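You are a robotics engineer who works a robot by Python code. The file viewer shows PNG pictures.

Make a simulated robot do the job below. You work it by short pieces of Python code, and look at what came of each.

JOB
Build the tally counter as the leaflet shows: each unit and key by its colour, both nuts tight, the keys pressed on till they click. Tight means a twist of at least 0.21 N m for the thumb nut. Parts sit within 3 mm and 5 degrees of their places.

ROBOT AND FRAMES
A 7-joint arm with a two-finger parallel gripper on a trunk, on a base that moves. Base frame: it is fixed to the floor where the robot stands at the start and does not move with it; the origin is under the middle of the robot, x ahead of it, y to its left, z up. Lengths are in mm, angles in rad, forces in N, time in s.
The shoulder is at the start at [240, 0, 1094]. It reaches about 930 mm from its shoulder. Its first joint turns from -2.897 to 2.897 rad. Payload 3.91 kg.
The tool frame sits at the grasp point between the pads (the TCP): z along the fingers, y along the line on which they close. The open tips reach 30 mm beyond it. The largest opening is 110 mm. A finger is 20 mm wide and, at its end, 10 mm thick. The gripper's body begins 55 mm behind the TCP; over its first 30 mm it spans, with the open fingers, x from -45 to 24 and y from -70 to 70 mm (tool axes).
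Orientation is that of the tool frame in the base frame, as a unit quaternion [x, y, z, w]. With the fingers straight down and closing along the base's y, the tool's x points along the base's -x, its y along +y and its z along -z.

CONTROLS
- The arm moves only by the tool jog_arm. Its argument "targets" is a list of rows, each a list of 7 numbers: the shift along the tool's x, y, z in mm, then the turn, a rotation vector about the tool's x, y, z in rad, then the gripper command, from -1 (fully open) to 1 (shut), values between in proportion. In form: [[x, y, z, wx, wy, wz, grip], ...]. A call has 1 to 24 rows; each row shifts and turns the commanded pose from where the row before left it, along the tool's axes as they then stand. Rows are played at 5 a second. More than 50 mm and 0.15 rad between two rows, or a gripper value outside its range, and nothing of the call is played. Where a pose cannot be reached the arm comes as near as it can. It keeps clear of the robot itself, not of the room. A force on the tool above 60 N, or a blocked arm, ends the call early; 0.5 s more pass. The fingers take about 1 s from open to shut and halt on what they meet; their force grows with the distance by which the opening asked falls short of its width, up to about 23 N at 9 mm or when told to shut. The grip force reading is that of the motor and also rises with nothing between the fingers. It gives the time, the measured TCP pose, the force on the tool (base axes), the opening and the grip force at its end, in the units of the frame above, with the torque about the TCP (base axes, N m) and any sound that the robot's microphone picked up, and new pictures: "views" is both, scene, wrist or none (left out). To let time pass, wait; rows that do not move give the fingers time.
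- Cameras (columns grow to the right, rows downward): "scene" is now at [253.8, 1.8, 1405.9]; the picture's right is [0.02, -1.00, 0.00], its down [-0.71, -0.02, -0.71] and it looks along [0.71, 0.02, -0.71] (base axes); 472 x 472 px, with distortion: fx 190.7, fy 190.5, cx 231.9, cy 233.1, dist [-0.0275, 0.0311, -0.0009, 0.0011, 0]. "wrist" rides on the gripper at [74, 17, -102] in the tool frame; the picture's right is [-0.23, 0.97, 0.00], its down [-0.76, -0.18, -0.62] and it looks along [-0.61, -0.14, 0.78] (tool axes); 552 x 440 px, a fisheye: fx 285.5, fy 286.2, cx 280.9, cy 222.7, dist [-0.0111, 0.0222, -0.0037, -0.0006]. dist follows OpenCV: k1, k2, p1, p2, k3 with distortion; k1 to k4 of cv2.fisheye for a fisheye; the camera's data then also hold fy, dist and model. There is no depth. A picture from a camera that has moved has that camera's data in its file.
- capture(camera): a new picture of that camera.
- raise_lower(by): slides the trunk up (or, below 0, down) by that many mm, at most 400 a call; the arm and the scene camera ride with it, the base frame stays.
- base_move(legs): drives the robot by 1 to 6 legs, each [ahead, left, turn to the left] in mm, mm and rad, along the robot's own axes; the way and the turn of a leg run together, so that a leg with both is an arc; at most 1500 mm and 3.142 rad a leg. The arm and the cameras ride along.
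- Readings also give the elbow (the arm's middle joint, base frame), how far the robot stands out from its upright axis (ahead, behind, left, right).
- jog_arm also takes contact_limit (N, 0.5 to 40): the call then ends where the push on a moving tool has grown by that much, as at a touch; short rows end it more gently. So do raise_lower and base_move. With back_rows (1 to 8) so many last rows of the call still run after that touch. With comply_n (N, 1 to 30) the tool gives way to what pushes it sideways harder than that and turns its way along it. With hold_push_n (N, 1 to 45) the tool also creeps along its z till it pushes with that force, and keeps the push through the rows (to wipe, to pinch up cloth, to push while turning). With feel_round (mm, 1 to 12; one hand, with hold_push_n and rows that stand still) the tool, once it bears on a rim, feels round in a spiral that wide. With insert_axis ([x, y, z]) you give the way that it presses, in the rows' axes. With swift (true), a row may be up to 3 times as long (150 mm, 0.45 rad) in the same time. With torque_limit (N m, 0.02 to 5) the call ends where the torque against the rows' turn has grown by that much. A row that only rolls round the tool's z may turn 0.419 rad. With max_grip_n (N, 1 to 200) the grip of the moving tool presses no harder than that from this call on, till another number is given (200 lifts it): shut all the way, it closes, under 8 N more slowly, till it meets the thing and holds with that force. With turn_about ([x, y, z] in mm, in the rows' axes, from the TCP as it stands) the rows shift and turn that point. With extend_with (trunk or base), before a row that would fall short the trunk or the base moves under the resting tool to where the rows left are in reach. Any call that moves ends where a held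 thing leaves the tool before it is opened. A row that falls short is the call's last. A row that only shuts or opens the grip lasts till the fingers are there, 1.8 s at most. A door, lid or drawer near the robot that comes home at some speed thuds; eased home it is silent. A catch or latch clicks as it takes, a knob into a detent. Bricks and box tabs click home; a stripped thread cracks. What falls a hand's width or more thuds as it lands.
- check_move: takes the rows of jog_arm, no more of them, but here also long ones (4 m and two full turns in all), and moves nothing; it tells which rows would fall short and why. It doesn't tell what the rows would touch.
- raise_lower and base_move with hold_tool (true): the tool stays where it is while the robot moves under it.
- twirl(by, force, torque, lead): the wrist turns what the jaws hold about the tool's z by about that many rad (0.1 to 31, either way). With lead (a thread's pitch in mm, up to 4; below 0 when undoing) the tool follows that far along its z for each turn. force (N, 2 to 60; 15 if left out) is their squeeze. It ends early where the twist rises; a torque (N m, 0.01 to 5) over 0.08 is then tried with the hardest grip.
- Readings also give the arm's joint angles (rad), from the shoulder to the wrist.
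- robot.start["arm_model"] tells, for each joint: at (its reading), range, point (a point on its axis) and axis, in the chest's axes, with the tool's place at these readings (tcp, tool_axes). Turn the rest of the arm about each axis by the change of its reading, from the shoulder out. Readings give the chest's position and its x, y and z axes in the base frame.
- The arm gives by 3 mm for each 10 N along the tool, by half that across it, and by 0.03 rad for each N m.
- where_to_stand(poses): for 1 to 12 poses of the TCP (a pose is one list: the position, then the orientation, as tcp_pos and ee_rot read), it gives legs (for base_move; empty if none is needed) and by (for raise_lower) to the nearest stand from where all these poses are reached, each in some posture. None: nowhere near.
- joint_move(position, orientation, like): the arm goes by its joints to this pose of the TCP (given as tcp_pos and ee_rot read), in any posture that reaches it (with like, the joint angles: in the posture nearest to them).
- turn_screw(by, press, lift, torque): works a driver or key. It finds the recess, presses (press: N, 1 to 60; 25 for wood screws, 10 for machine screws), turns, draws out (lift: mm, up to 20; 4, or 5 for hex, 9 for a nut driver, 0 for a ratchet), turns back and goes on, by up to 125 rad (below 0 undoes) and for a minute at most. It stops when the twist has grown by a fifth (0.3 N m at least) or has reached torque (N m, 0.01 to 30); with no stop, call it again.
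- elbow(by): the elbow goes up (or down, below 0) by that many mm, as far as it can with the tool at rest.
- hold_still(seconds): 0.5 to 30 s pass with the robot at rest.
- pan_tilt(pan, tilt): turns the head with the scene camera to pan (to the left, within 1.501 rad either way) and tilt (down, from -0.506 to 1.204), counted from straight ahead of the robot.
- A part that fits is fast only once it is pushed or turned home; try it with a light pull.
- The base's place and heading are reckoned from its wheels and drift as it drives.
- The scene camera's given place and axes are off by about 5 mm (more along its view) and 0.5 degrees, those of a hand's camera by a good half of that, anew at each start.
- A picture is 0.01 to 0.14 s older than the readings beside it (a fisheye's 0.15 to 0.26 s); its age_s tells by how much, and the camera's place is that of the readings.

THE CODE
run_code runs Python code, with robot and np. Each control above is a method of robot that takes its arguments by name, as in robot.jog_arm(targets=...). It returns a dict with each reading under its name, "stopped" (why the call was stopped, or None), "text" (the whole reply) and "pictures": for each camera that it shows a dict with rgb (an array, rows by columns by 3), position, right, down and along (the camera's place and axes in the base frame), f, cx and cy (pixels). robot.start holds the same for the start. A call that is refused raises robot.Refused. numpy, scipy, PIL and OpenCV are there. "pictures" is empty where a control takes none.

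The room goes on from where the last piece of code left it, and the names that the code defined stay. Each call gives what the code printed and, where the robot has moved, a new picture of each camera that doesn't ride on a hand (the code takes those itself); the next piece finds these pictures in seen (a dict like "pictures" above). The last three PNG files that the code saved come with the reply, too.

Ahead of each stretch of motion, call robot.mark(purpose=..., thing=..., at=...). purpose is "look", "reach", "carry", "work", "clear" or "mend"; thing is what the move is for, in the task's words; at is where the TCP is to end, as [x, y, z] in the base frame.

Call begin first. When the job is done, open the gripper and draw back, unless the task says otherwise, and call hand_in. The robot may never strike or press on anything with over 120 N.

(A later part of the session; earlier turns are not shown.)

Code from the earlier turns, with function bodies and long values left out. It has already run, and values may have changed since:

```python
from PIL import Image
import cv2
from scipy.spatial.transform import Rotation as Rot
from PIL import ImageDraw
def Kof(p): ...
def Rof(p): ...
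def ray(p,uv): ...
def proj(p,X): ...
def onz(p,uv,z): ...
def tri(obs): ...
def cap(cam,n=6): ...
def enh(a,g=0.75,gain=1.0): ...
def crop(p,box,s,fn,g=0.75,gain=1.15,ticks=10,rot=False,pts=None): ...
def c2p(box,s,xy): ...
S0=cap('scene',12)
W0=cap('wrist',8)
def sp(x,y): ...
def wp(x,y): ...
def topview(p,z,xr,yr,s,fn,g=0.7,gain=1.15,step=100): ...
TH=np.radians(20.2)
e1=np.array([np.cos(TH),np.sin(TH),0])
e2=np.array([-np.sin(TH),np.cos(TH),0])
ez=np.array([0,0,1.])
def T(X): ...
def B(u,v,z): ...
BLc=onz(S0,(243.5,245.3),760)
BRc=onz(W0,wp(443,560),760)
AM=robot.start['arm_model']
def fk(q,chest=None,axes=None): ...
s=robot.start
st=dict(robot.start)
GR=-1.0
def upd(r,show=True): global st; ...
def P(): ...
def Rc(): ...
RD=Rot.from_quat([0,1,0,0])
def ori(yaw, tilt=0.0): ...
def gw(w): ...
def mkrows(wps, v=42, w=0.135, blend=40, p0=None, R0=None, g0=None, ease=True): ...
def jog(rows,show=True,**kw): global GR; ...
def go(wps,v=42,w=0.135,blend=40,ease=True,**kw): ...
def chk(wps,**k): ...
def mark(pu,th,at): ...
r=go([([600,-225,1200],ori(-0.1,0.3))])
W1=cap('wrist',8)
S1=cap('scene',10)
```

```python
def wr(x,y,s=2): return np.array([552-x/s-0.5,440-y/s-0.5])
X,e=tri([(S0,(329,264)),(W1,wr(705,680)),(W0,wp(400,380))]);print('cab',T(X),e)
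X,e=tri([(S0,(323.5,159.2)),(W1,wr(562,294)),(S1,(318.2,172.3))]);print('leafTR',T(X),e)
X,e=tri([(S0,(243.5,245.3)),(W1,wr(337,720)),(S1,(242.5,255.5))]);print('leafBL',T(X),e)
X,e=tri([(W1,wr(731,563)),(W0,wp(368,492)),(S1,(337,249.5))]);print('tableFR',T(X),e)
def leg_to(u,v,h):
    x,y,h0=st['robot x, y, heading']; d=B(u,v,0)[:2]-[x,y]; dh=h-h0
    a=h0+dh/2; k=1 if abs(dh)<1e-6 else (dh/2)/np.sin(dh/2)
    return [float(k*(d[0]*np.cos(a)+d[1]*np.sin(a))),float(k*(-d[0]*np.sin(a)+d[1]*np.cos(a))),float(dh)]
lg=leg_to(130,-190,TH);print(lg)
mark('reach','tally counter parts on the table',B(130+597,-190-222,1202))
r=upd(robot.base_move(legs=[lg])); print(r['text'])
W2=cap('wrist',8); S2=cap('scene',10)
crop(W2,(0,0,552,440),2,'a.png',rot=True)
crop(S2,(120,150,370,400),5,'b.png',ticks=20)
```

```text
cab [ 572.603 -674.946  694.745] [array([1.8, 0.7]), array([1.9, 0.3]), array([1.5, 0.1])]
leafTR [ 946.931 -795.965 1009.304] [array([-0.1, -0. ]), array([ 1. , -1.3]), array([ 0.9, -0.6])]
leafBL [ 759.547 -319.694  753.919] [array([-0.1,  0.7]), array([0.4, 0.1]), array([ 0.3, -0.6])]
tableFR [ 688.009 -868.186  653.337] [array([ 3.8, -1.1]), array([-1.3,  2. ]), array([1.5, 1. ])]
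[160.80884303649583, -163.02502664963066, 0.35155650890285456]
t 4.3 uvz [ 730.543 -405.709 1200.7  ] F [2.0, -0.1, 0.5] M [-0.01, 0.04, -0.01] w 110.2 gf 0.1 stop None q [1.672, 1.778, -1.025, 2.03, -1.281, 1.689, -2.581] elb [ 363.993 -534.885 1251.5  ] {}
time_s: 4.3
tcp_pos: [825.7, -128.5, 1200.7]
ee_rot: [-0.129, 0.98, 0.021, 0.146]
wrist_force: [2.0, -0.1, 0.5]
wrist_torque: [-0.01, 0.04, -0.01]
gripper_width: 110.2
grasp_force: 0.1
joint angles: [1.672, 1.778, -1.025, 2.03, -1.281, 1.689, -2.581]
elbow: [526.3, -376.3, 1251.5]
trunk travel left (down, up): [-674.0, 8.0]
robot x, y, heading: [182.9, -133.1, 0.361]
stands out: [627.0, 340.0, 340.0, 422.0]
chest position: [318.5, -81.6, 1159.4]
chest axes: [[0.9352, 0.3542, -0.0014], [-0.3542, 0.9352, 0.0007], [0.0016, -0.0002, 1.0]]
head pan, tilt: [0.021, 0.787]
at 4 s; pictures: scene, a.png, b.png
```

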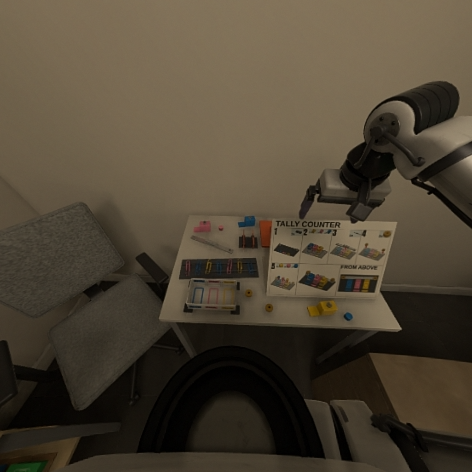

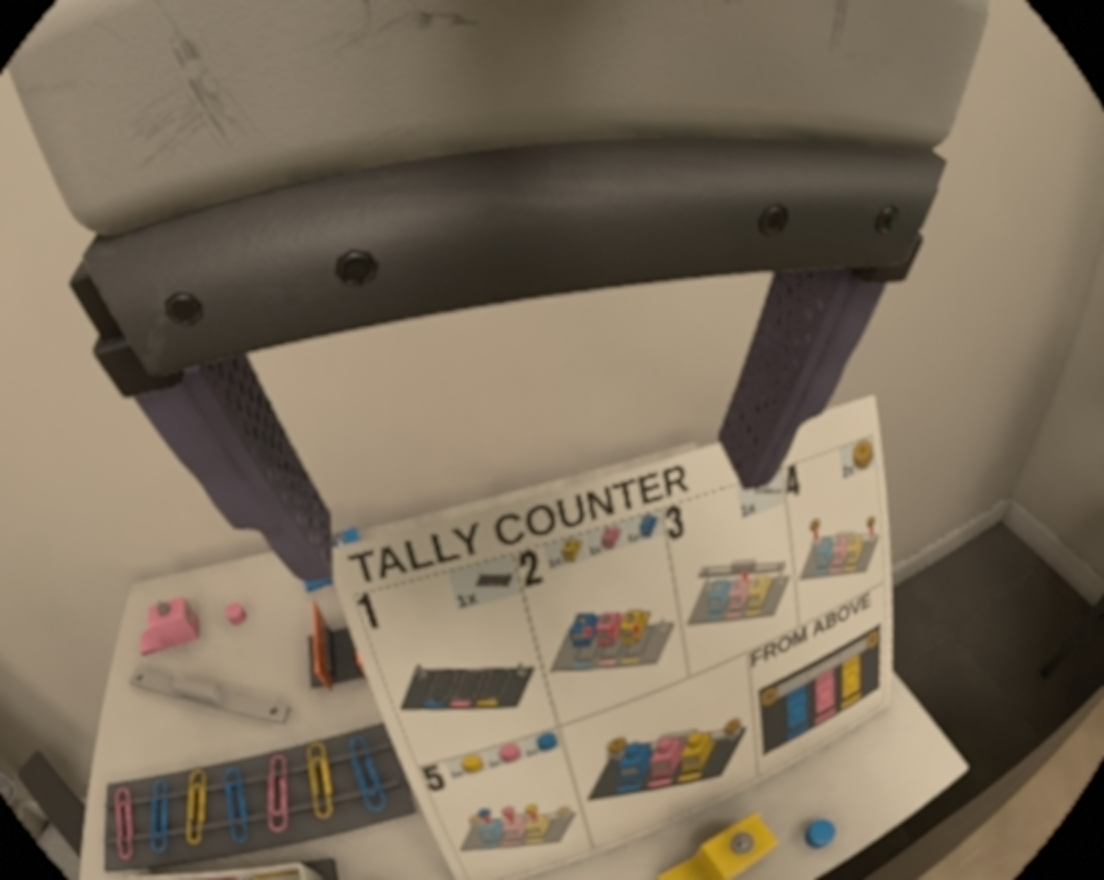

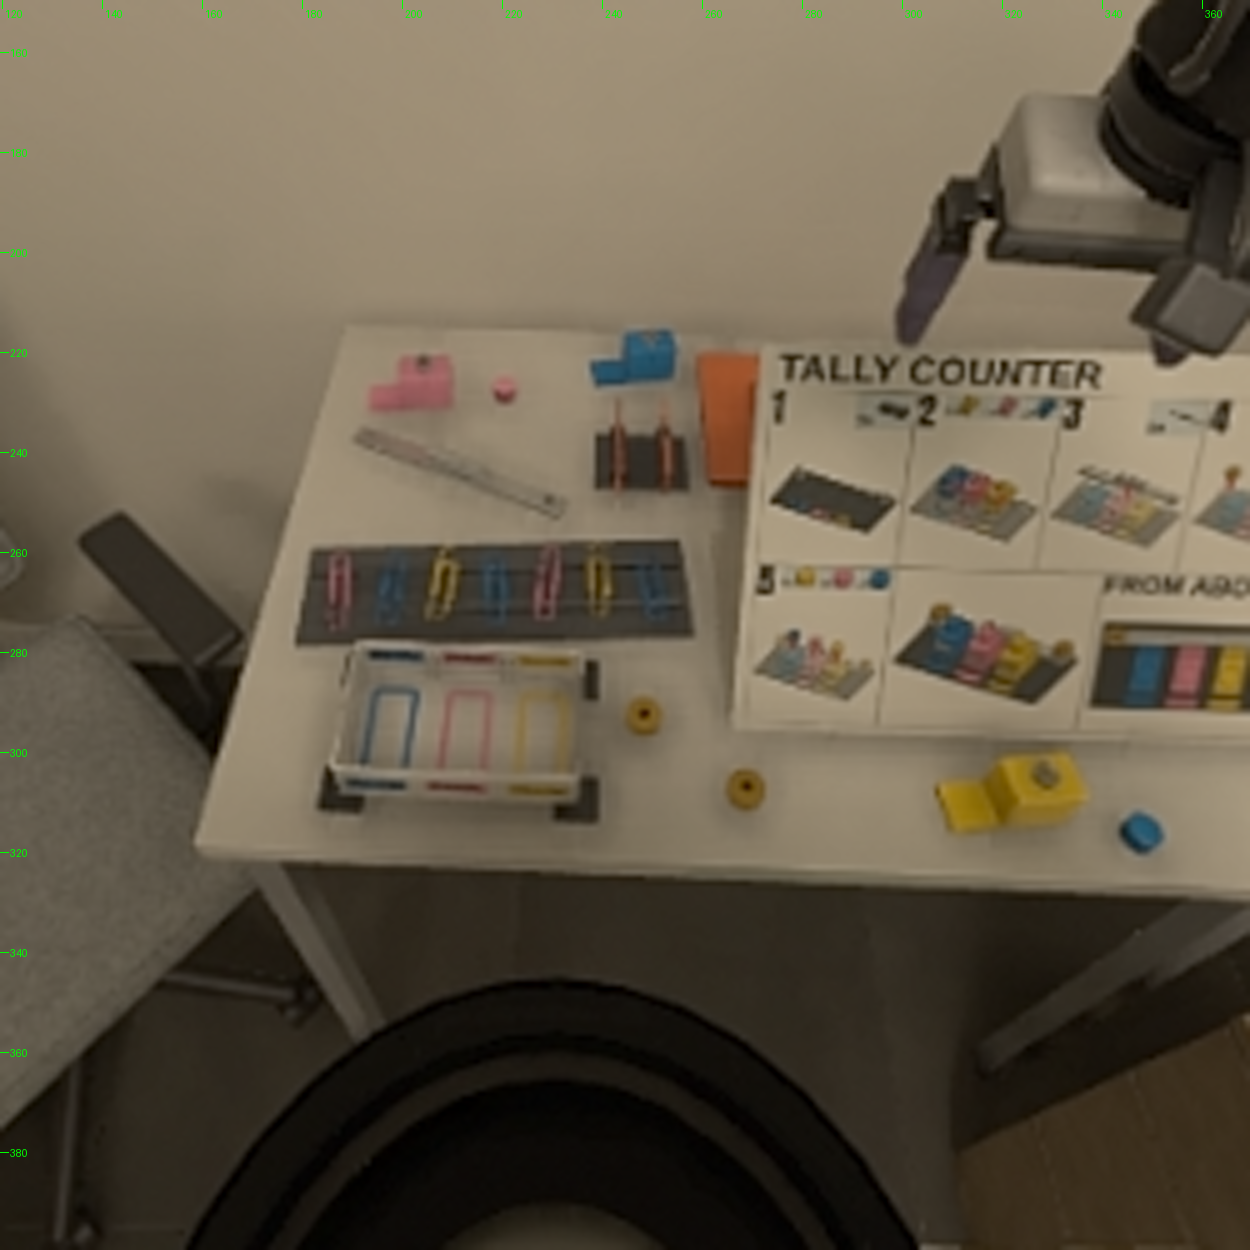

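```python
def planeview(p,O,a,b,wd,ht,s,fn,g=0.8,gain=1.25,sharp=0):
    xs=np.arange(0,wd,1/s); ys=np.arange(ht,0,-1/s)
    X,Y=np.meshgrid(xs,ys); Pp=O+X[...,None]*a+Y[...,None]*b
    uv=proj(p,Pp).astype(np.float32); src=np.asarray(p['rgb'],np.float32)
    if sharp: src=src+sharp*(src-cv2.GaussianBlur(src,(0,0),1.0))
    Image.fromarray(enh(cv2.remap(src,uv[...,0],uv[...,1],cv2.INTER_CUBIC),g,gain)).save(fn)
X,e=tri([(S0,(323.5,159.2)),(W1,wr(562,294)),(W2,wr(875,395))]);print('leafTR',T(X),e)
X2,e=tri([(S0,(233,172.8)),(W2,wr(333,547)),(S2,(271.5,218.5))]);print('leafTL',T(X2),e)
O=B(759,-320,755); b=X2-O; b-=e2*(b@e2); L=np.linalg.norm(b); b/=L; print(L)
planeview(W2,O+10*e2,-e2,b,490,L+10,3,'a.png',sharp=1.5)
planeview(S2,O+10*e2,-e2,b,490,L+10,3,'b.png',sharp=0.5)
```

```text
leafTR [ 932.931 -785.332 1016.973] [array([ 0.5, -0.1]), array([ 0.8, -0.9]), array([-0.2,  0.9])]
leafTL [ 891.579 -311.395 1042.829] [array([-0.8,  1. ]), array([ 1.9, -1.9]), array([ 1.9, -1.3])]
316.8957879634105
at 4 s; pictures: a.png, b.png
```

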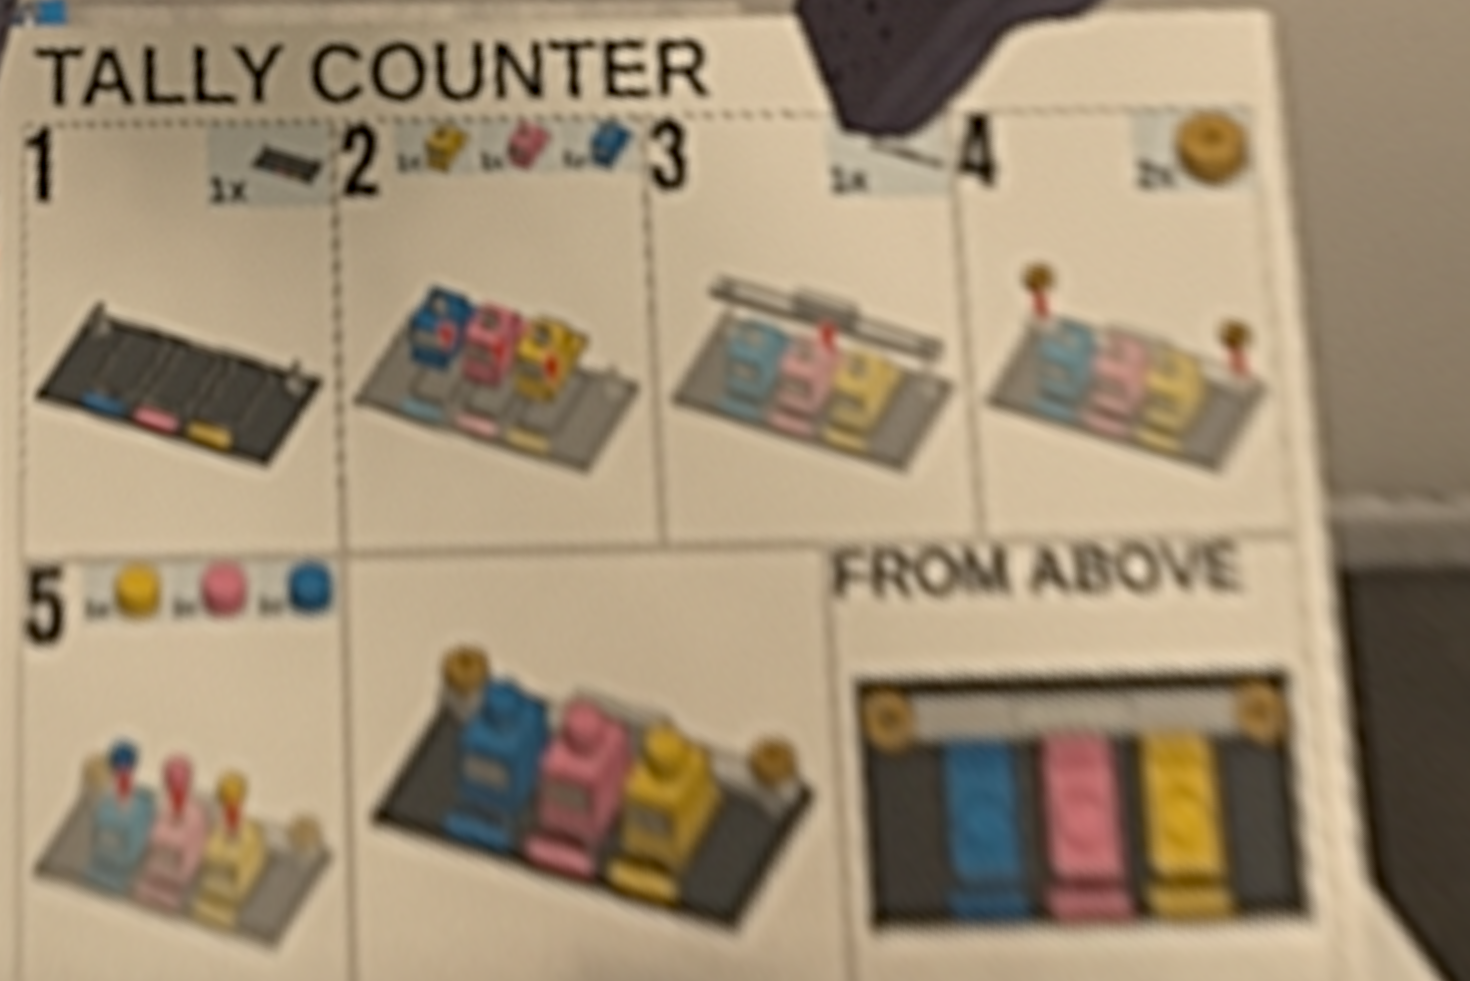

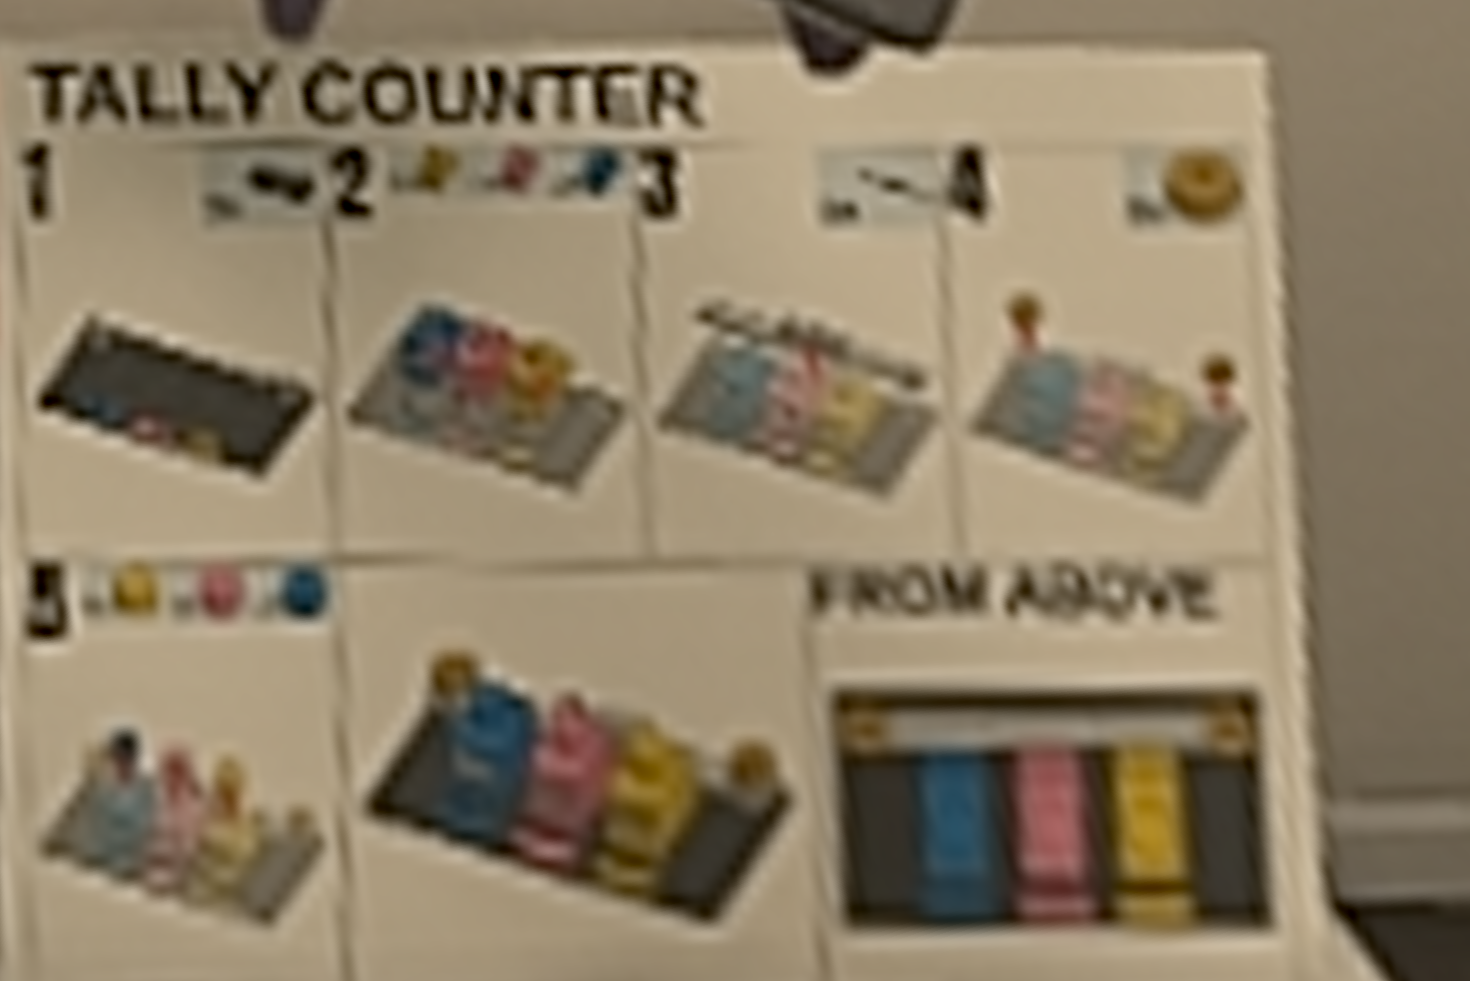

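```python
lg=leg_to(345,-255,st['robot x, y, heading'][2]);print(lg)
mark('reach','tally counter parts on the table',B(345+600,-255-218,1202))
r=upd(robot.base_move(legs=[lg])); print(r['text'])
W3=cap('wrist',8); S3=cap('scene',10)
crop(W3,(0,0,552,440),2,'a.png',rot=True)
crop(S3,(120,220,450,450),4,'b.png',ticks=20)
```

```text
[218.73586979805987, -68.78086226493653, 0.0]
t 6.5 uvz [ 947.537 -472.761 1201.1  ] F [-0.3, 0.0, 0.2] M [-0.01, 0.01, -0.01] w 110.2 gf 0.0 stop None q [1.674, 1.777, -1.025, 2.032, -1.283, 1.689, -2.581] elb [ 584.311 -601.881 1251.3  ] {}
time_s: 6.5
tcp_pos: [1052.5, -116.5, 1201.1]
ee_rot: [-0.131, 0.98, 0.022, 0.149]
wrist_force: [-0.3, 0.0, 0.2]
wrist_torque: [-0.01, 0.01, -0.01]
gripper_width: 110.2
grasp_force: 0.0
joint angles: [1.674, 1.777, -1.025, 2.032, -1.283, 1.689, -2.581]
elbow: [756.2, -363.1, 1251.3]
trunk travel left (down, up): [-674.0, 8.0]
robot x, y, heading: [415.9, -119.6, 0.363]
stands out: [625.0, 340.0, 340.0, 422.0]
chest position: [544.5, -69.0, 1159.4]
chest axes: [[0.9351, 0.3544, 0.0003], [-0.3544, 0.9351, -0.0001], [-0.0003, 0.0, 1.0]]
head pan, tilt: [0.021, 0.785]
at 7 s; pictures: scene, a.png, b.png
```

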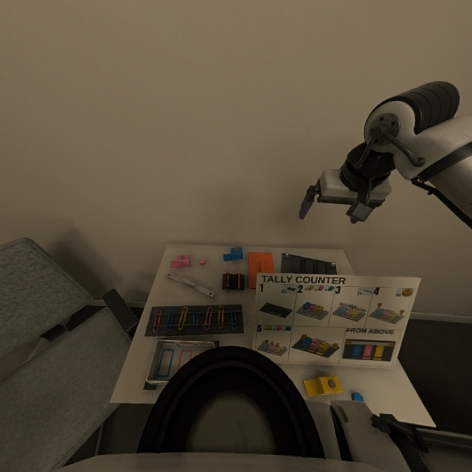

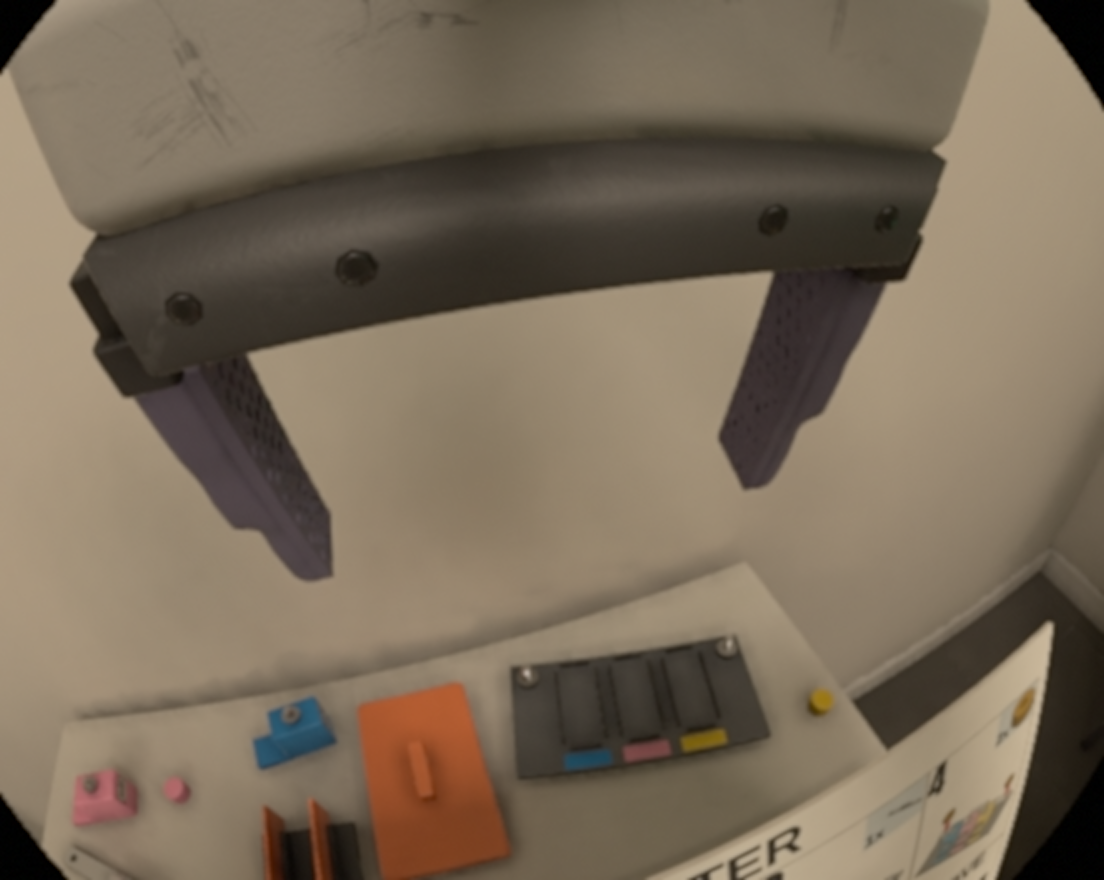

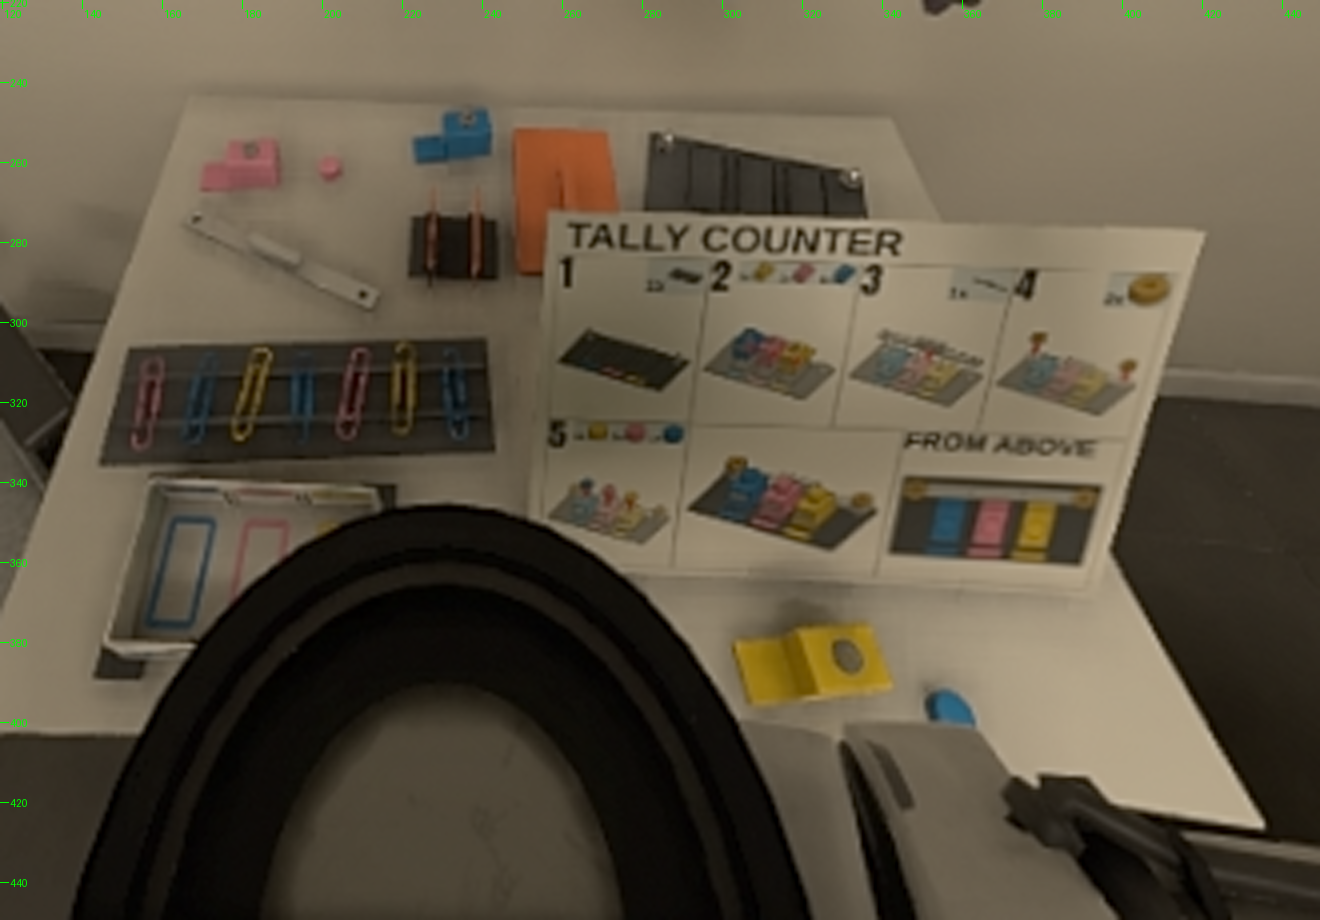

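```python
def tv(p,z,ur,vr,s,fn,g=0.7,gain=1.2,step=50,sharp=0,pts=None,lines=None,F=None):
    us=np.arange(ur[1],ur[0],-1/s); vs=np.arange(vr[1],vr[0],-1/s)
    V,U=np.meshgrid(vs,us); Pp=U[...,None]*e1+V[...,None]*e2+z*ez
    uv=proj(p,Pp).astype(np.float32); src=np.asarray(p['rgb'],np.float32)
    if sharp: src=src+sharp*(src-cv2.GaussianBlur(src,(0,0),1.0))
    im=Image.fromarray(enh(cv2.remap(src,uv[...,0],uv[...,1],cv2.INTER_CUBIC),g,gain)); d=ImageDraw.Draw(im)
    for x in np.arange(np.ceil(ur[0]/step)*step,ur[1],step):
        r=(ur[1]-x)*s; d.text((2,r),str(int(x)),fill=(0,255,0))
        for y in np.arange(np.ceil(vr[0]/step)*step,vr[1],step):
            c=(vr[1]-y)*s; d.line([c-2,r,c+2,r],fill=(0,255,0)); d.line([c,r-2,c,r+2],fill=(0,255,0)); d.text((c,2),str(int(y)),fill=(0,255,0))
    if pts is not None:
        for u,v in pts:
            r=(ur[1]-u)*s;c=(vr[1]-v)*s; d.ellipse([c-2,r-2,c+2,r+2],fill=(255,0,0))
    if fn: im.save(fn)
    return im
def s3(x,y): return c2p((120,220),4,(x,y))
for n,a,b in [('pinkkey',(330,167),(176,790)),('baseBL',(651,131),(511,667)),('baseBR',(862,170),(735,635)),('tableBR',(891,119),(747,562)),('tableBL',(188,97),(65,722)),('bluetab',(414,162),(259,769)),('bluestem',(467,119),(290,714)),('pinkstem',(251,150),(91,784)),('leafTR',(1205,232),(1053,619))]:
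    X,e=tri([(S3,s3(*a)),(W3,wr(*b))]);print(n,T(X),e)
tv(W3,760,(950,1280),(-820,-200),2.2,'a.png',sharp=1)
tv(S3,760,(620,1280),(-820,120),1.5,'b.png')
tv(S2,760,(620,1280),(-820,120),1.5,'c.png')
```

```text
pinkkey [1106.699 -101.291  776.373] [array([0.3, 0.8]), array([1.1, 1.6])]
baseBL [1191.14  -477.44   751.012] [array([0.5, 0.7]), array([1.5, 1.3])]
baseBR [1115.75  -696.864  785.816] [array([1.8, 0.4]), array([ 3.3, -0.2])]
tableBR [1224.176 -785.888  749.121] [array([2. , 0.2]), array([ 3.2, -0.7])]
tableBL [1217.333   93.891  763.677] [array([0.1, 0.6]), array([0.6, 1.2])]
bluetab [1126.662 -193.929  763.241] [array([0.3, 0.8]), array([1.1, 1.5])]
bluestem [1154.924 -252.737  810.759] [array([0.1, 0.4]), array([0.6, 0.9])]
pinkstem [1097.532  -21.123  817.833] [array([0.1, 0.5]), array([0.6, 1. ])]
leafTR [ 881.051 -724.013 1052.644] [array([ 3.2, -1.7]), array([ 3.5, -6. ])]
at 7 s; pictures: a.png, b.png, c.png
```

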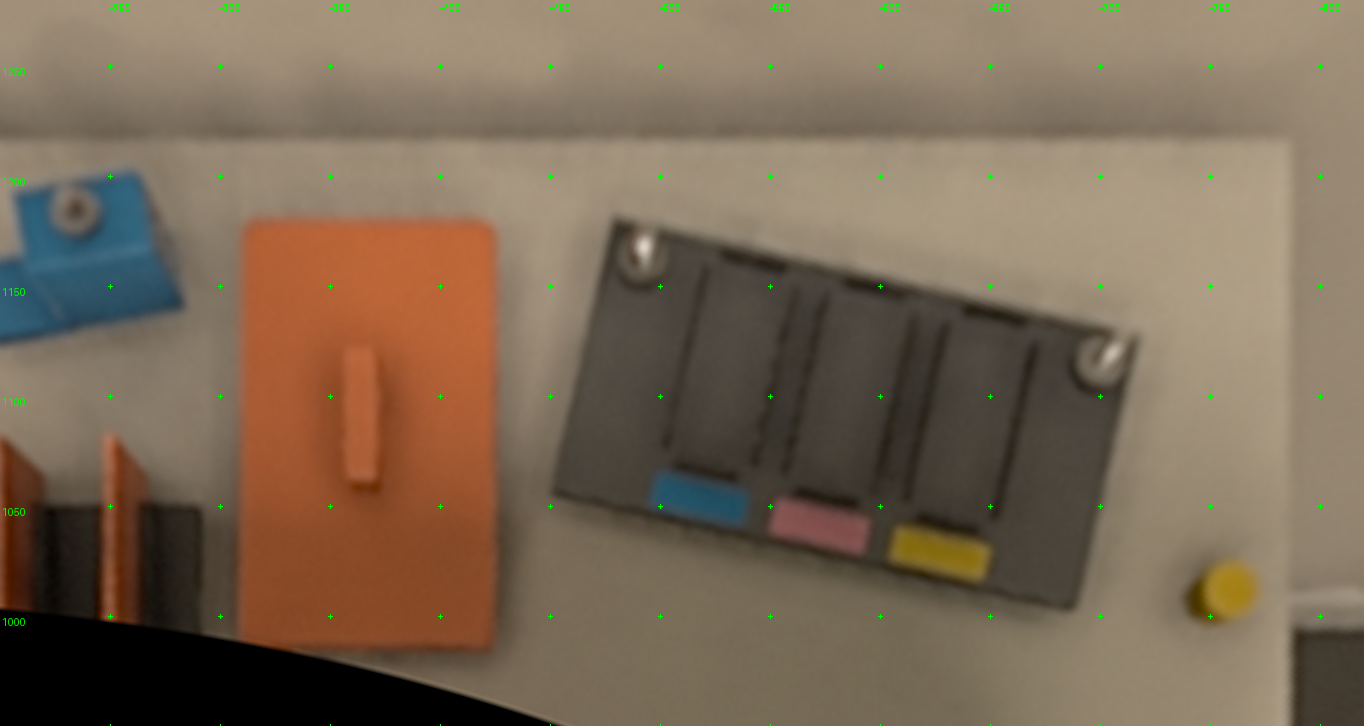

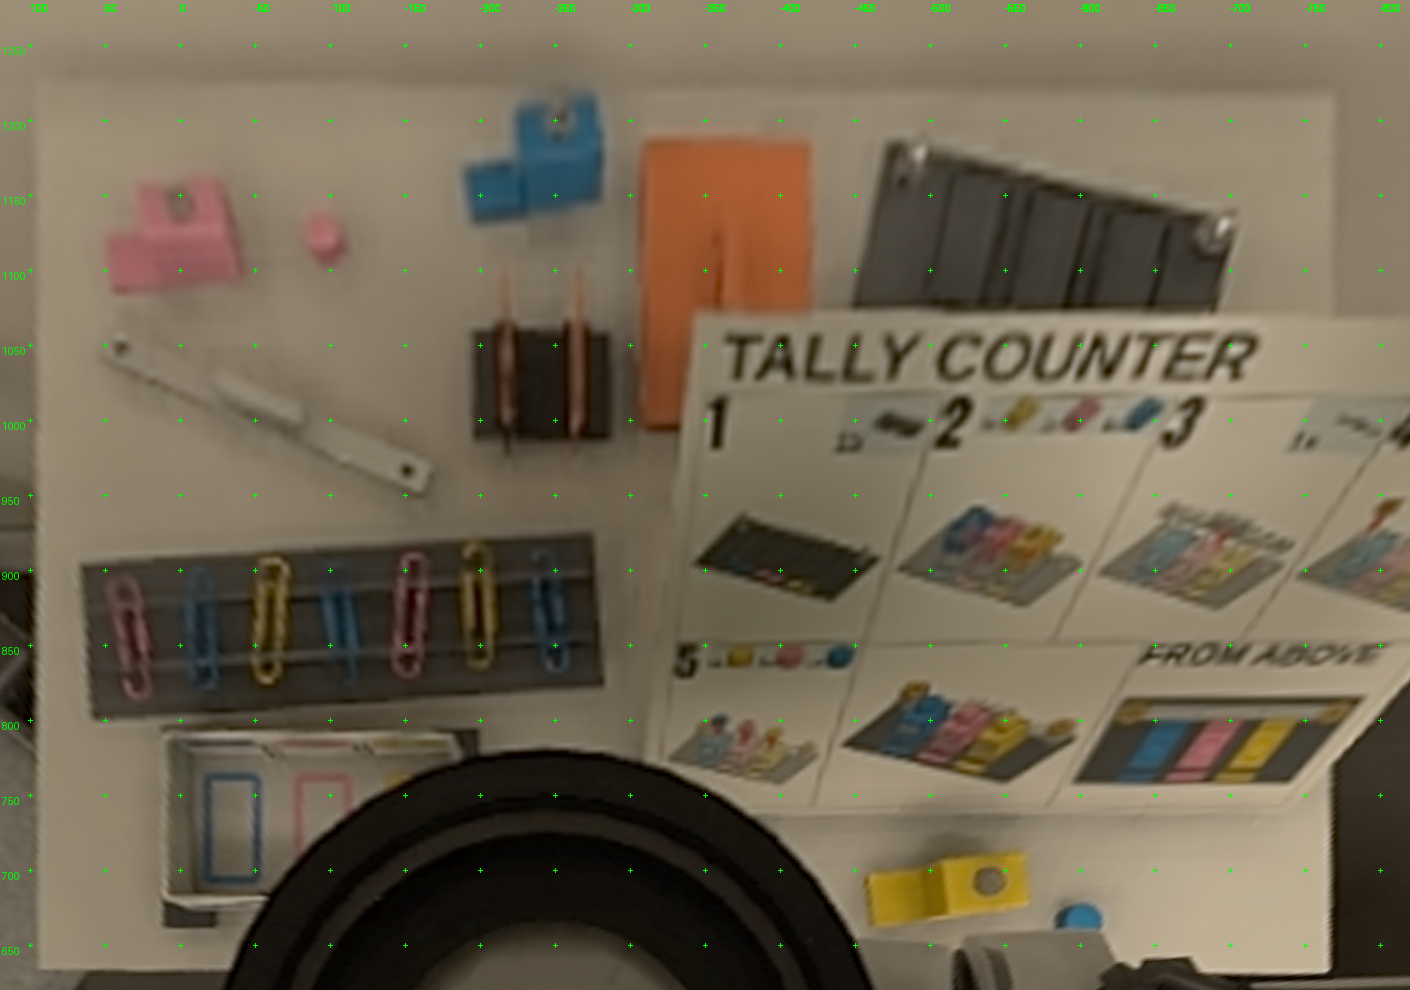

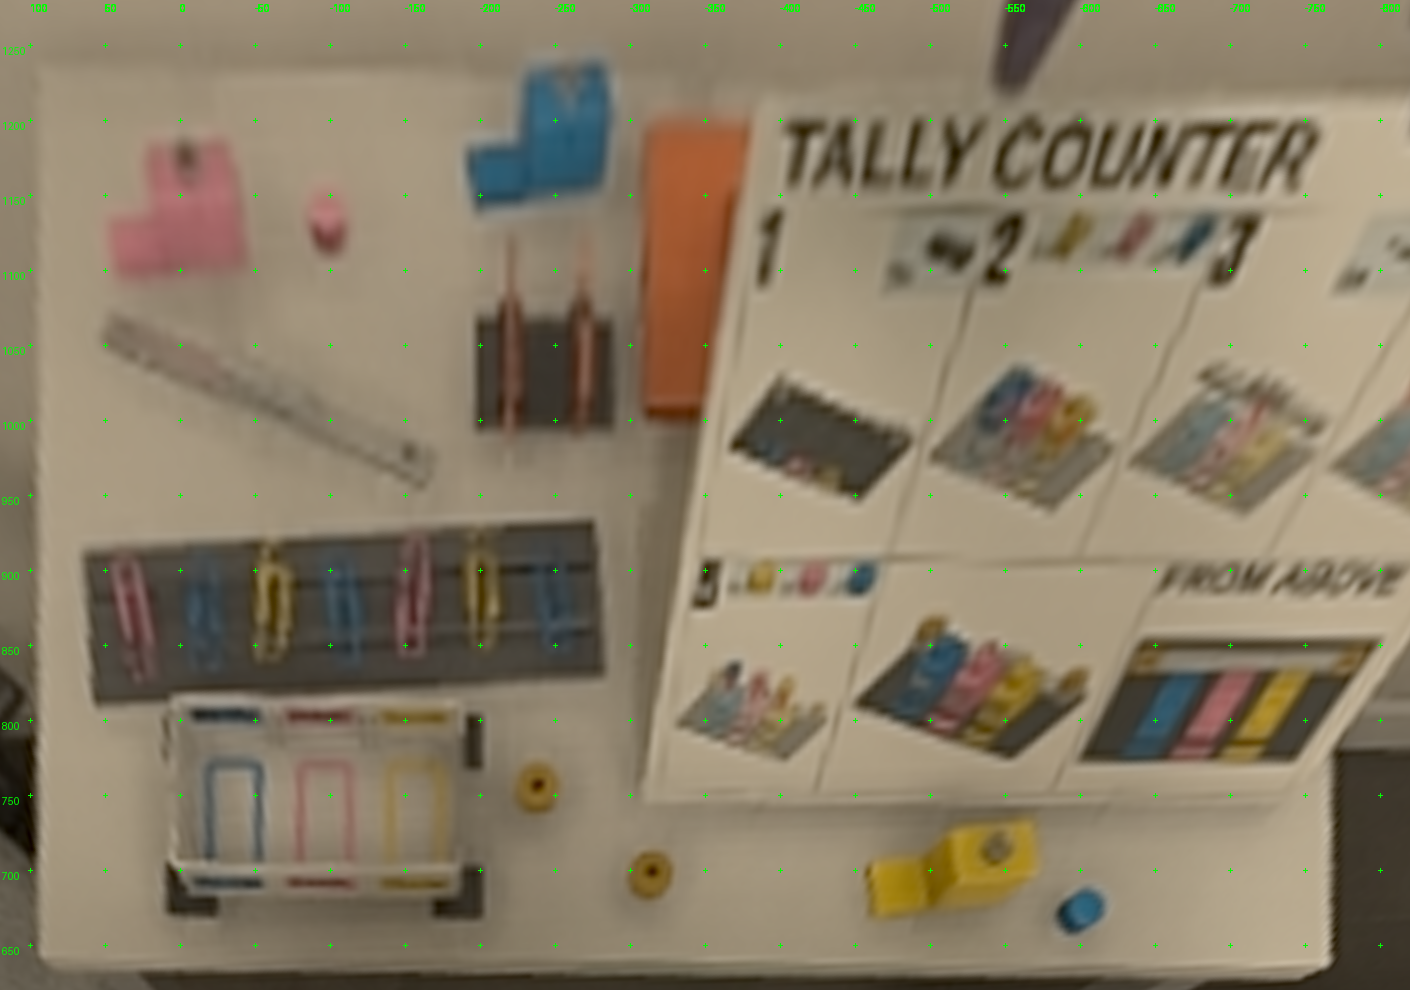

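```python
from scipy.optimize import least_squares
print('wall',T(onz(S3,s3(1250,400),0)),T(onz(S3,s3(60,352),0)),T(onz(W3,wr(950,645),0)),T(onz(W2,wr(950,560),0)))
QR=np.array(AM['range'])
def stand(u,v,h,z=1160):
    a=TH+h; A=np.array([[np.cos(a),np.sin(a),0],[-np.sin(a),np.cos(a),0],[0,0,1]]); return B(u,v,z)+140*A[0],A
def here(): return np.array(st['chest position']),np.array(st['chest axes'])
def jac(q,ch):
    p,R,pts=fk(q,*ch); J=np.zeros((6,7))
    for i in range(7):
        d=np.array(q,float);d[i]+=1e-5;p2,R2,_=fk(d,*ch);J[:3,i]=(p2-p)/1e-5/1000;J[3:,i]=Rot.from_matrix(R2@R.T).as_rotvec()/1e-5
    return p,R,J
def track(q,ch,wps,n=25):
    q=np.array(q,float); p,R,_=fk(q,*ch); R=Rot.from_matrix(R); out=[]
    for a in wps:
        p1=np.array(a[0],float);R1=a[1] if len(a)>1 and a[1] is not None else R; rv=(R.inv()*R1).as_rotvec()
        for k in range(1,n+1):
            pt=p+(p1-p)*k/n;Rt=R*Rot.from_rotvec(rv*k/n)
            for it in range(3):
                pc,Rm,J=jac(q,ch); e=np.r_[(pt-pc)/1000,(Rt*Rot.from_matrix(Rm).inv()).as_rotvec()]
                q=q+J.T@np.linalg.solve(J@J.T+1e-5*np.eye(6),e)
            out.append(q.copy())
        p,R=p1,R1
    return np.array(out)
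def ik(p,R,ch,q3,q0):
    def f(q):
        pc,Rm,_=fk(q,*ch); return np.r_[(pc-p)/100,(R*Rot.from_matrix(Rm).inv()).as_rotvec(),q[2]-q3]
    s=least_squares(f,q0); return s.x,s.cost
LEAF=np.array([B(745+(900-745)*a,v,760+(1040-760)*a) for a in np.linspace(0,1,20) for v in np.linspace(-760,-310,46)])
def clear(q,ch):
    p,R,pts=fk(q,*ch); sh=pts[1]; ua=pts[2]-sh; ua/=np.linalg.norm(ua); fa=pts[4]-pts[5]; fa/=np.linalg.norm(fa)
    def seg(a,b):
        t=np.clip((LEAF-a)@(b-a)/((b-a)@(b-a)),0,1); return np.linalg.norm(LEAF-a-t[:,None]*(b-a),axis=1).min()
    return np.round([seg(sh,sh+360*ua),np.linalg.norm(LEAF-pts[3],axis=1).min(),seg(pts[5],pts[5]+360*fa),seg(pts[5],p)])
def oy(deg,tilt=0): return ori(TH+np.radians(deg),tilt)
for sd in [(347,-253,0),(430,-280,0),(430,-280,-0.4)]:
  ch=stand(*sd); print(sd)
  for n,p,yw in [('ypocket',B(1065,-640,822),-192),('studR',B(1113,-699,808),-102),('studL',B(1160,-492,808),-102),('ykey',B(1008,-752,792),-102),('pink',B(1100,-15,815),-83)]:
    for q3 in (-1.6,-2.0,-2.4):
        q,c=ik(p,oy(yw),ch,q3,[1,1.5,q3,1.2,-0.8,1.2,-1]); print('  ',n,q,round(c,4),clear(q,ch),T(fk(q,*ch)[2][3]))
wps=[(B(730,-540,1130),oy(-60),gw(66)),(B(685,-530,915),oy(-86))]
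Q=track(st['joint angles'],here(),wps+[(B(685,-530,815),)])
for q in Q[4::5]: print(q,clear(q,here()),T(fk(q,*here())[2][3]))
chk(wps+[(B(685,-530,815),)])
```

```text
wall [ 1208.008 -1713.265     0.   ] [1214.932  538.41     0.   ] [ 1189.05  -1671.603     0.   ] [ 1203.321 -1860.675     0.   ]
(347, -253, 0)
   ypocket [ 1.31   1.33  -1.6    1.227 -1.789  1.463  0.141] 0.0 [212. 181.   5. 166.] [ 711.189 -581.468 1073.093]
   ypocket [ 1.246  1.605 -2.     1.227 -1.383  1.181  0.146] 0.0 [238. 205.  51. 166.] [ 732.492 -584.199 1157.626]
   ypocket [ 1.09   1.818 -2.4    1.227 -0.947  0.939  0.027] 0.0 [258. 223.  88. 166.] [ 772.587 -557.088 1222.877]
   studR [ 1.034  1.359 -1.6    0.646 -1.677  1.385 -1.736] 0.0 [138. 111.  16. 215.] [ 797.25  -537.2   1083.241]
   studR [ 1.003  1.49  -2.     0.646 -1.269  1.251 -1.749] 0.0 [151. 121.  46. 215.] [ 806.382 -537.285 1116.186]
   studR [ 0.924  1.598 -2.4    0.647 -0.841  1.135 -1.82 ] 0.0 [162. 129.  74. 215.] [ 823.198 -526.516 1143.7  ]
   studL [ 1.002  1.31  -1.6    1.177 -1.802  1.445 -1.168] 0.0 [123.  97.   7. 261.] [ 803.972 -526.781 1066.012]
   studL [ 0.94   1.572 -2.     1.177 -1.396  1.177 -1.16 ] 0.0 [157. 129.  77. 261.] [ 825.138 -524.932 1145.522]
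   studL [ 0.791  1.777 -2.4    1.177 -0.957  0.942 -1.271] 0.0 [204. 174. 131. 261.] [ 855.549 -490.54  1208.184]
   ykey [ 1.359  1.31  -1.6    0.947 -1.768  1.397 -1.752] 0.0 [223. 193.   7. 116.] [ 694.504 -585.423 1066.166]
   ykey [ 1.312  1.512 -2.     0.947 -1.36   1.19  -1.754] 0.0 [241. 207.   4. 116.] [ 709.868 -591.334 1123.954]
   ykey [ 1.193  1.675 -2.4    0.947 -0.919  1.006 -1.848] 0.0 [240. 205.  28. 116.] [ 742.171 -579.584 1171.433]
   pink [ 0.325  1.268 -1.6    1.464 -1.869  1.511 -0.54 ] 0.0 [ 16.  26.  54. 357.] [ 923.666 -329.082 1051.676]
   pink [ 0.242  1.621 -2.     1.464 -1.467  1.151 -0.504] 0.0 [136. 131. 145. 357.] [ 944.494 -308.246 1163.437]
   pink [ 0.049  1.883 -2.4    1.464 -1.037  0.843 -0.624] 0.0 [215. 219. 223. 357.] [ 938.345 -246.509 1245.908]
(430, -280, 0)
   ypocket [ 1.574  1.246 -1.6    1.606 -1.896  1.554  0.249] 0.0 [205. 173.   5. 166.] [ 704.338 -620.977 1044.146]
   ypocket [ 1.479  1.653 -2.     1.606 -1.497  1.14   0.302] 0.0 [247. 213.  57. 166.] [ 735.035 -635.552 1174.796]
   ypocket [ 1.263  1.943 -2.4    1.606 -1.076  0.797  0.181] 0.0 [255. 249. 106. 166.] [ 796.997 -601.493 1266.675]
   studR [ 1.397  1.3   -1.6    1.239 -1.819  1.457 -1.502] 0.0 [160. 129.   3. 215.] [ 764.675 -615.273 1062.558]
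   studR [ 1.331  1.58  -2.     1.239 -1.414  1.17  -1.488] 0.0 [190. 157.  59. 215.] [ 786.552 -622.269 1148.433]
   studR [ 1.173  1.797 -2.4    1.239 -0.975  0.92  -1.602] 0.0 [221. 189. 110. 215.] [ 830.237 -599.564 1215.396]
   studL [ 1.243  1.211 -1.6    1.593 -1.931  1.551 -1.003] 0.0 [103.  74.   7. 261.] [ 811.729 -587.385 1032.352]
   studL [ 1.148  1.616 -2.     1.593 -1.531  1.141 -0.935] 0.0 [160. 133.  93. 261.] [ 847.006 -595.488 1161.635]
   studL [ 0.933  1.909 -2.4    1.593 -1.111  0.791 -1.043] 0.0 [220. 215. 169. 261.] [ 896.525 -545.627 1254.839]
   ykey [ 1.664  1.239 -1.6    1.366 -1.891  1.477 -1.639] 0.0 [230. 199.   4. 116.] [ 673.536 -621.808 1041.588]
   ykey [ 1.588  1.561 -2.     1.366 -1.489  1.149 -1.599] 0.0 [260. 228.   7. 116.] [ 695.902 -640.361 1141.69 ]
   ykey [ 1.408  1.808 -2.4    1.366 -1.051  0.858 -1.705] 0.0 [258. 233.  41. 116.] [ 751.185 -627.524 1219.178]
   pink [ 0.35   1.184 -1.6    1.716 -1.958  1.599 -0.327] 0.0 [ 19.  96. 131. 357.] [ 994.971 -360.97  1023.236]
   pink [ 0.242  1.643 -2.     1.716 -1.559  1.136 -0.238] 0.0 [137. 183. 201. 357.] [1027.322 -335.348 1171.121]
   pink [ 0.006  1.961 -2.4    1.716 -1.152  0.753 -0.341] 0.0 [201. 264. 263. 357.] [1013.021 -258.428 1272.857]
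(430, -280, -0.4)
   ypocket [ 1.102  1.182 -1.6    1.772 -1.958  1.62   0.475] 0.0 [190. 159.   7. 166.] [ 708.988 -703.021 1022.522]
   ypocket [ 0.99   1.666 -2.     1.772 -1.559  1.132  0.568] 0.0 [240. 207.  62. 166.] [ 747.462 -721.586 1179.508]
   ypocket [ 0.745  1.994 -2.4    1.772 -1.16   0.737  0.464] 0.0 [265. 259. 115. 166.] [ 812.817 -672.272 1284.138]
   studR [ 0.973  1.253 -1.6    1.458 -1.884  1.508 -1.261] 0.0 [163. 132.   2. 215.] [ 752.914 -701.451 1046.363]
   studR [ 0.89   1.605 -2.     1.458 -1.483  1.149 -1.22 ] 0.0 [200. 167.  63. 215.] [ 781.691 -710.794 1157.491]
   studR [ 0.697  1.868 -2.4    1.458 -1.051  0.84  -1.335] 0.0 [238. 211. 122. 215.] [ 832.682 -675.826 1240.328]
   studL [ 0.69   1.194 -1.6    1.639 -1.949  1.569 -0.807] 0.0 [ 77.  50.   4. 261.] [ 836.866 -653.724 1026.61 ]
   studL [ 0.591  1.619 -2.     1.639 -1.549  1.14  -0.728] 0.0 [147. 125. 105. 261.] [ 875.343 -657.28  1162.701]
   studL [ 0.367  1.923 -2.4    1.64  -1.134  0.775 -0.831] 0.0 [220. 220. 181. 261.] [ 917.315 -597.179 1259.605]
   ykey [ 1.281  1.151 -1.6    1.63  -1.992  1.568 -1.406] 0.0 [237. 205.   4. 116.] [ 649.92  -703.683 1012.289]
   ykey [ 1.181  1.576 -2.     1.63  -1.592  1.142 -1.309] 0.0 [276. 245.   6. 116.] [ 679.546 -733.866 1147.255]
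   ykey [ 0.956  1.884 -2.4    1.63  -1.178  0.769 -1.394] 0.0 [274. 255.  48. 116.] [ 749.119 -710.84  1246.165]
   pink [-0.337  1.278 -1.6    1.423 -1.857  1.501 -0.319] 0.0 [ 43.  98. 130. 357.] [ 997.002 -359.813 1055.115]
   pink [-0.416  1.617 -2.     1.423 -1.454  1.155 -0.288] 0.0 [131. 165. 186. 357.] [1010.803 -335.455 1161.759]
   pink [-0.603  1.87  -2.4    1.423 -1.021  0.859 -0.409] 0.0 [189. 223. 233. 357.] [ 990.772 -279.345 1241.241]
[ 1.789  1.768 -1.022  2.108 -1.243  1.718 -2.426] [337. 412. 337. 147.] [ 544.278 -599.861 1248.206]
[ 1.907  1.757 -1.024  2.171 -1.204  1.747 -2.29 ] [337. 446. 340. 138.] [ 503.264 -593.324 1244.21 ]
[ 2.028  1.744 -1.034  2.22  -1.171  1.776 -2.172] [337. 479. 339. 144.] [ 462.259 -581.822 1239.106]
[ 2.151  1.728 -1.054  2.255 -1.147  1.805 -2.073] [337. 511. 338. 164.] [ 422.342 -565.278 1233.107]
[ 2.274  1.713 -1.085  2.275 -1.135  1.835 -1.99 ] [337. 541. 340. 192.] [ 384.934 -544.113 1226.644]
[ 2.322  1.662 -1.178  2.35  -1.224  1.78  -1.911] [337. 544. 309. 179.] [ 369.796 -537.262 1205.514]
[ 2.369  1.612 -1.286  2.411 -1.329  1.728 -1.836] [337. 546. 281. 166.] [ 356.242 -529.155 1184.125]
[ 2.413  1.564 -1.408  2.456 -1.448  1.68  -1.764] [337. 546. 258. 154.] [ 344.226 -519.816 1162.471]
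[ 2.456  1.516 -1.54   2.482 -1.58   1.634 -1.697] [337. 544. 240. 141.] [ 333.734 -509.249 1140.623]
[ 2.497  1.468 -1.677  2.489 -1.717  1.589 -1.634] [337. 541. 227. 128.] [ 324.796 -497.495 1118.719]
[ 2.499  1.447 -1.74   2.479 -1.779  1.566 -1.639] [337. 537. 217. 118.] [ 325.049 -495.983 1109.125]
[ 2.5    1.427 -1.801  2.465 -1.84   1.542 -1.645] [337. 531. 207. 108.] [ 325.619 -494.459 1099.672]
[ 2.5    1.406 -1.859  2.448 -1.898  1.518 -1.651] [337. 526. 198.  99.] [ 326.516 -492.94  1090.335]
[ 2.5    1.385 -1.915  2.426 -1.953  1.493 -1.657] [337. 521. 188.  89.] [ 327.747 -491.435 1081.083]
[ 2.498  1.364 -1.968  2.401 -2.005  1.467 -1.663] [337. 515. 178.  79.] [ 329.321 -489.947 1071.89 ]
17 rows: would fall short: row 7, 8, 9, 10, 11, 12, 13, 14, 15, 16, 17 (row 7: the arm would meet the robot's body; short by 10.0 mm and 0.035 rad; another posture of the arm reaches the last pose; with extend_with the robot looks for a place from which the rows are in reach)
at 7 s; pictures: scene
```

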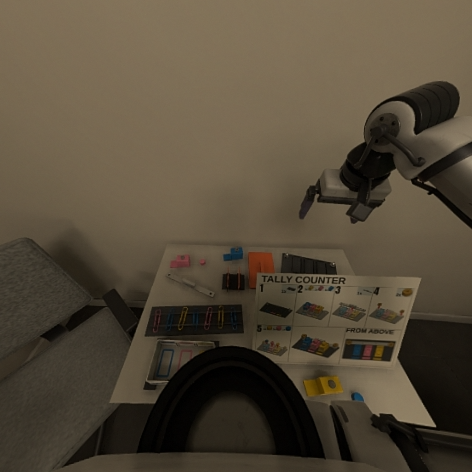

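```python
s=robot.start
p,R,pts=fk(s['joint angles'],np.array(s['chest position']),s['chest axes'])
fa=pts[4]-pts[5]; fa/=np.linalg.norm(fa)
PP=[pts[5]+fa*t for t in range(0,300,20)]+[p-R[:,2]*t for t in range(-30,206,20)]
crop(S0,(285,110,472,310),6,'a.png',g=0.55,pts=proj(S0,np.array(PP)))
p3,R3,pts3=fk(st['joint angles'],*here()); fa3=pts3[4]-pts3[5]; fa3/=np.linalg.norm(fa3)
PP=[pts3[5]+fa3*t for t in range(0,200,20)]+[p3-R3[:,2]*t for t in range(-30,206,20)]
crop(S3,(285,70,472,270),6,'b.png',g=0.55,pts=proj(S3,np.array(PP)))
crop(W3,(0,0,320,190),4.5,'c.png',g=0.6)
```

```text
at 7 s; pictures: a.png, b.png, c.png
```

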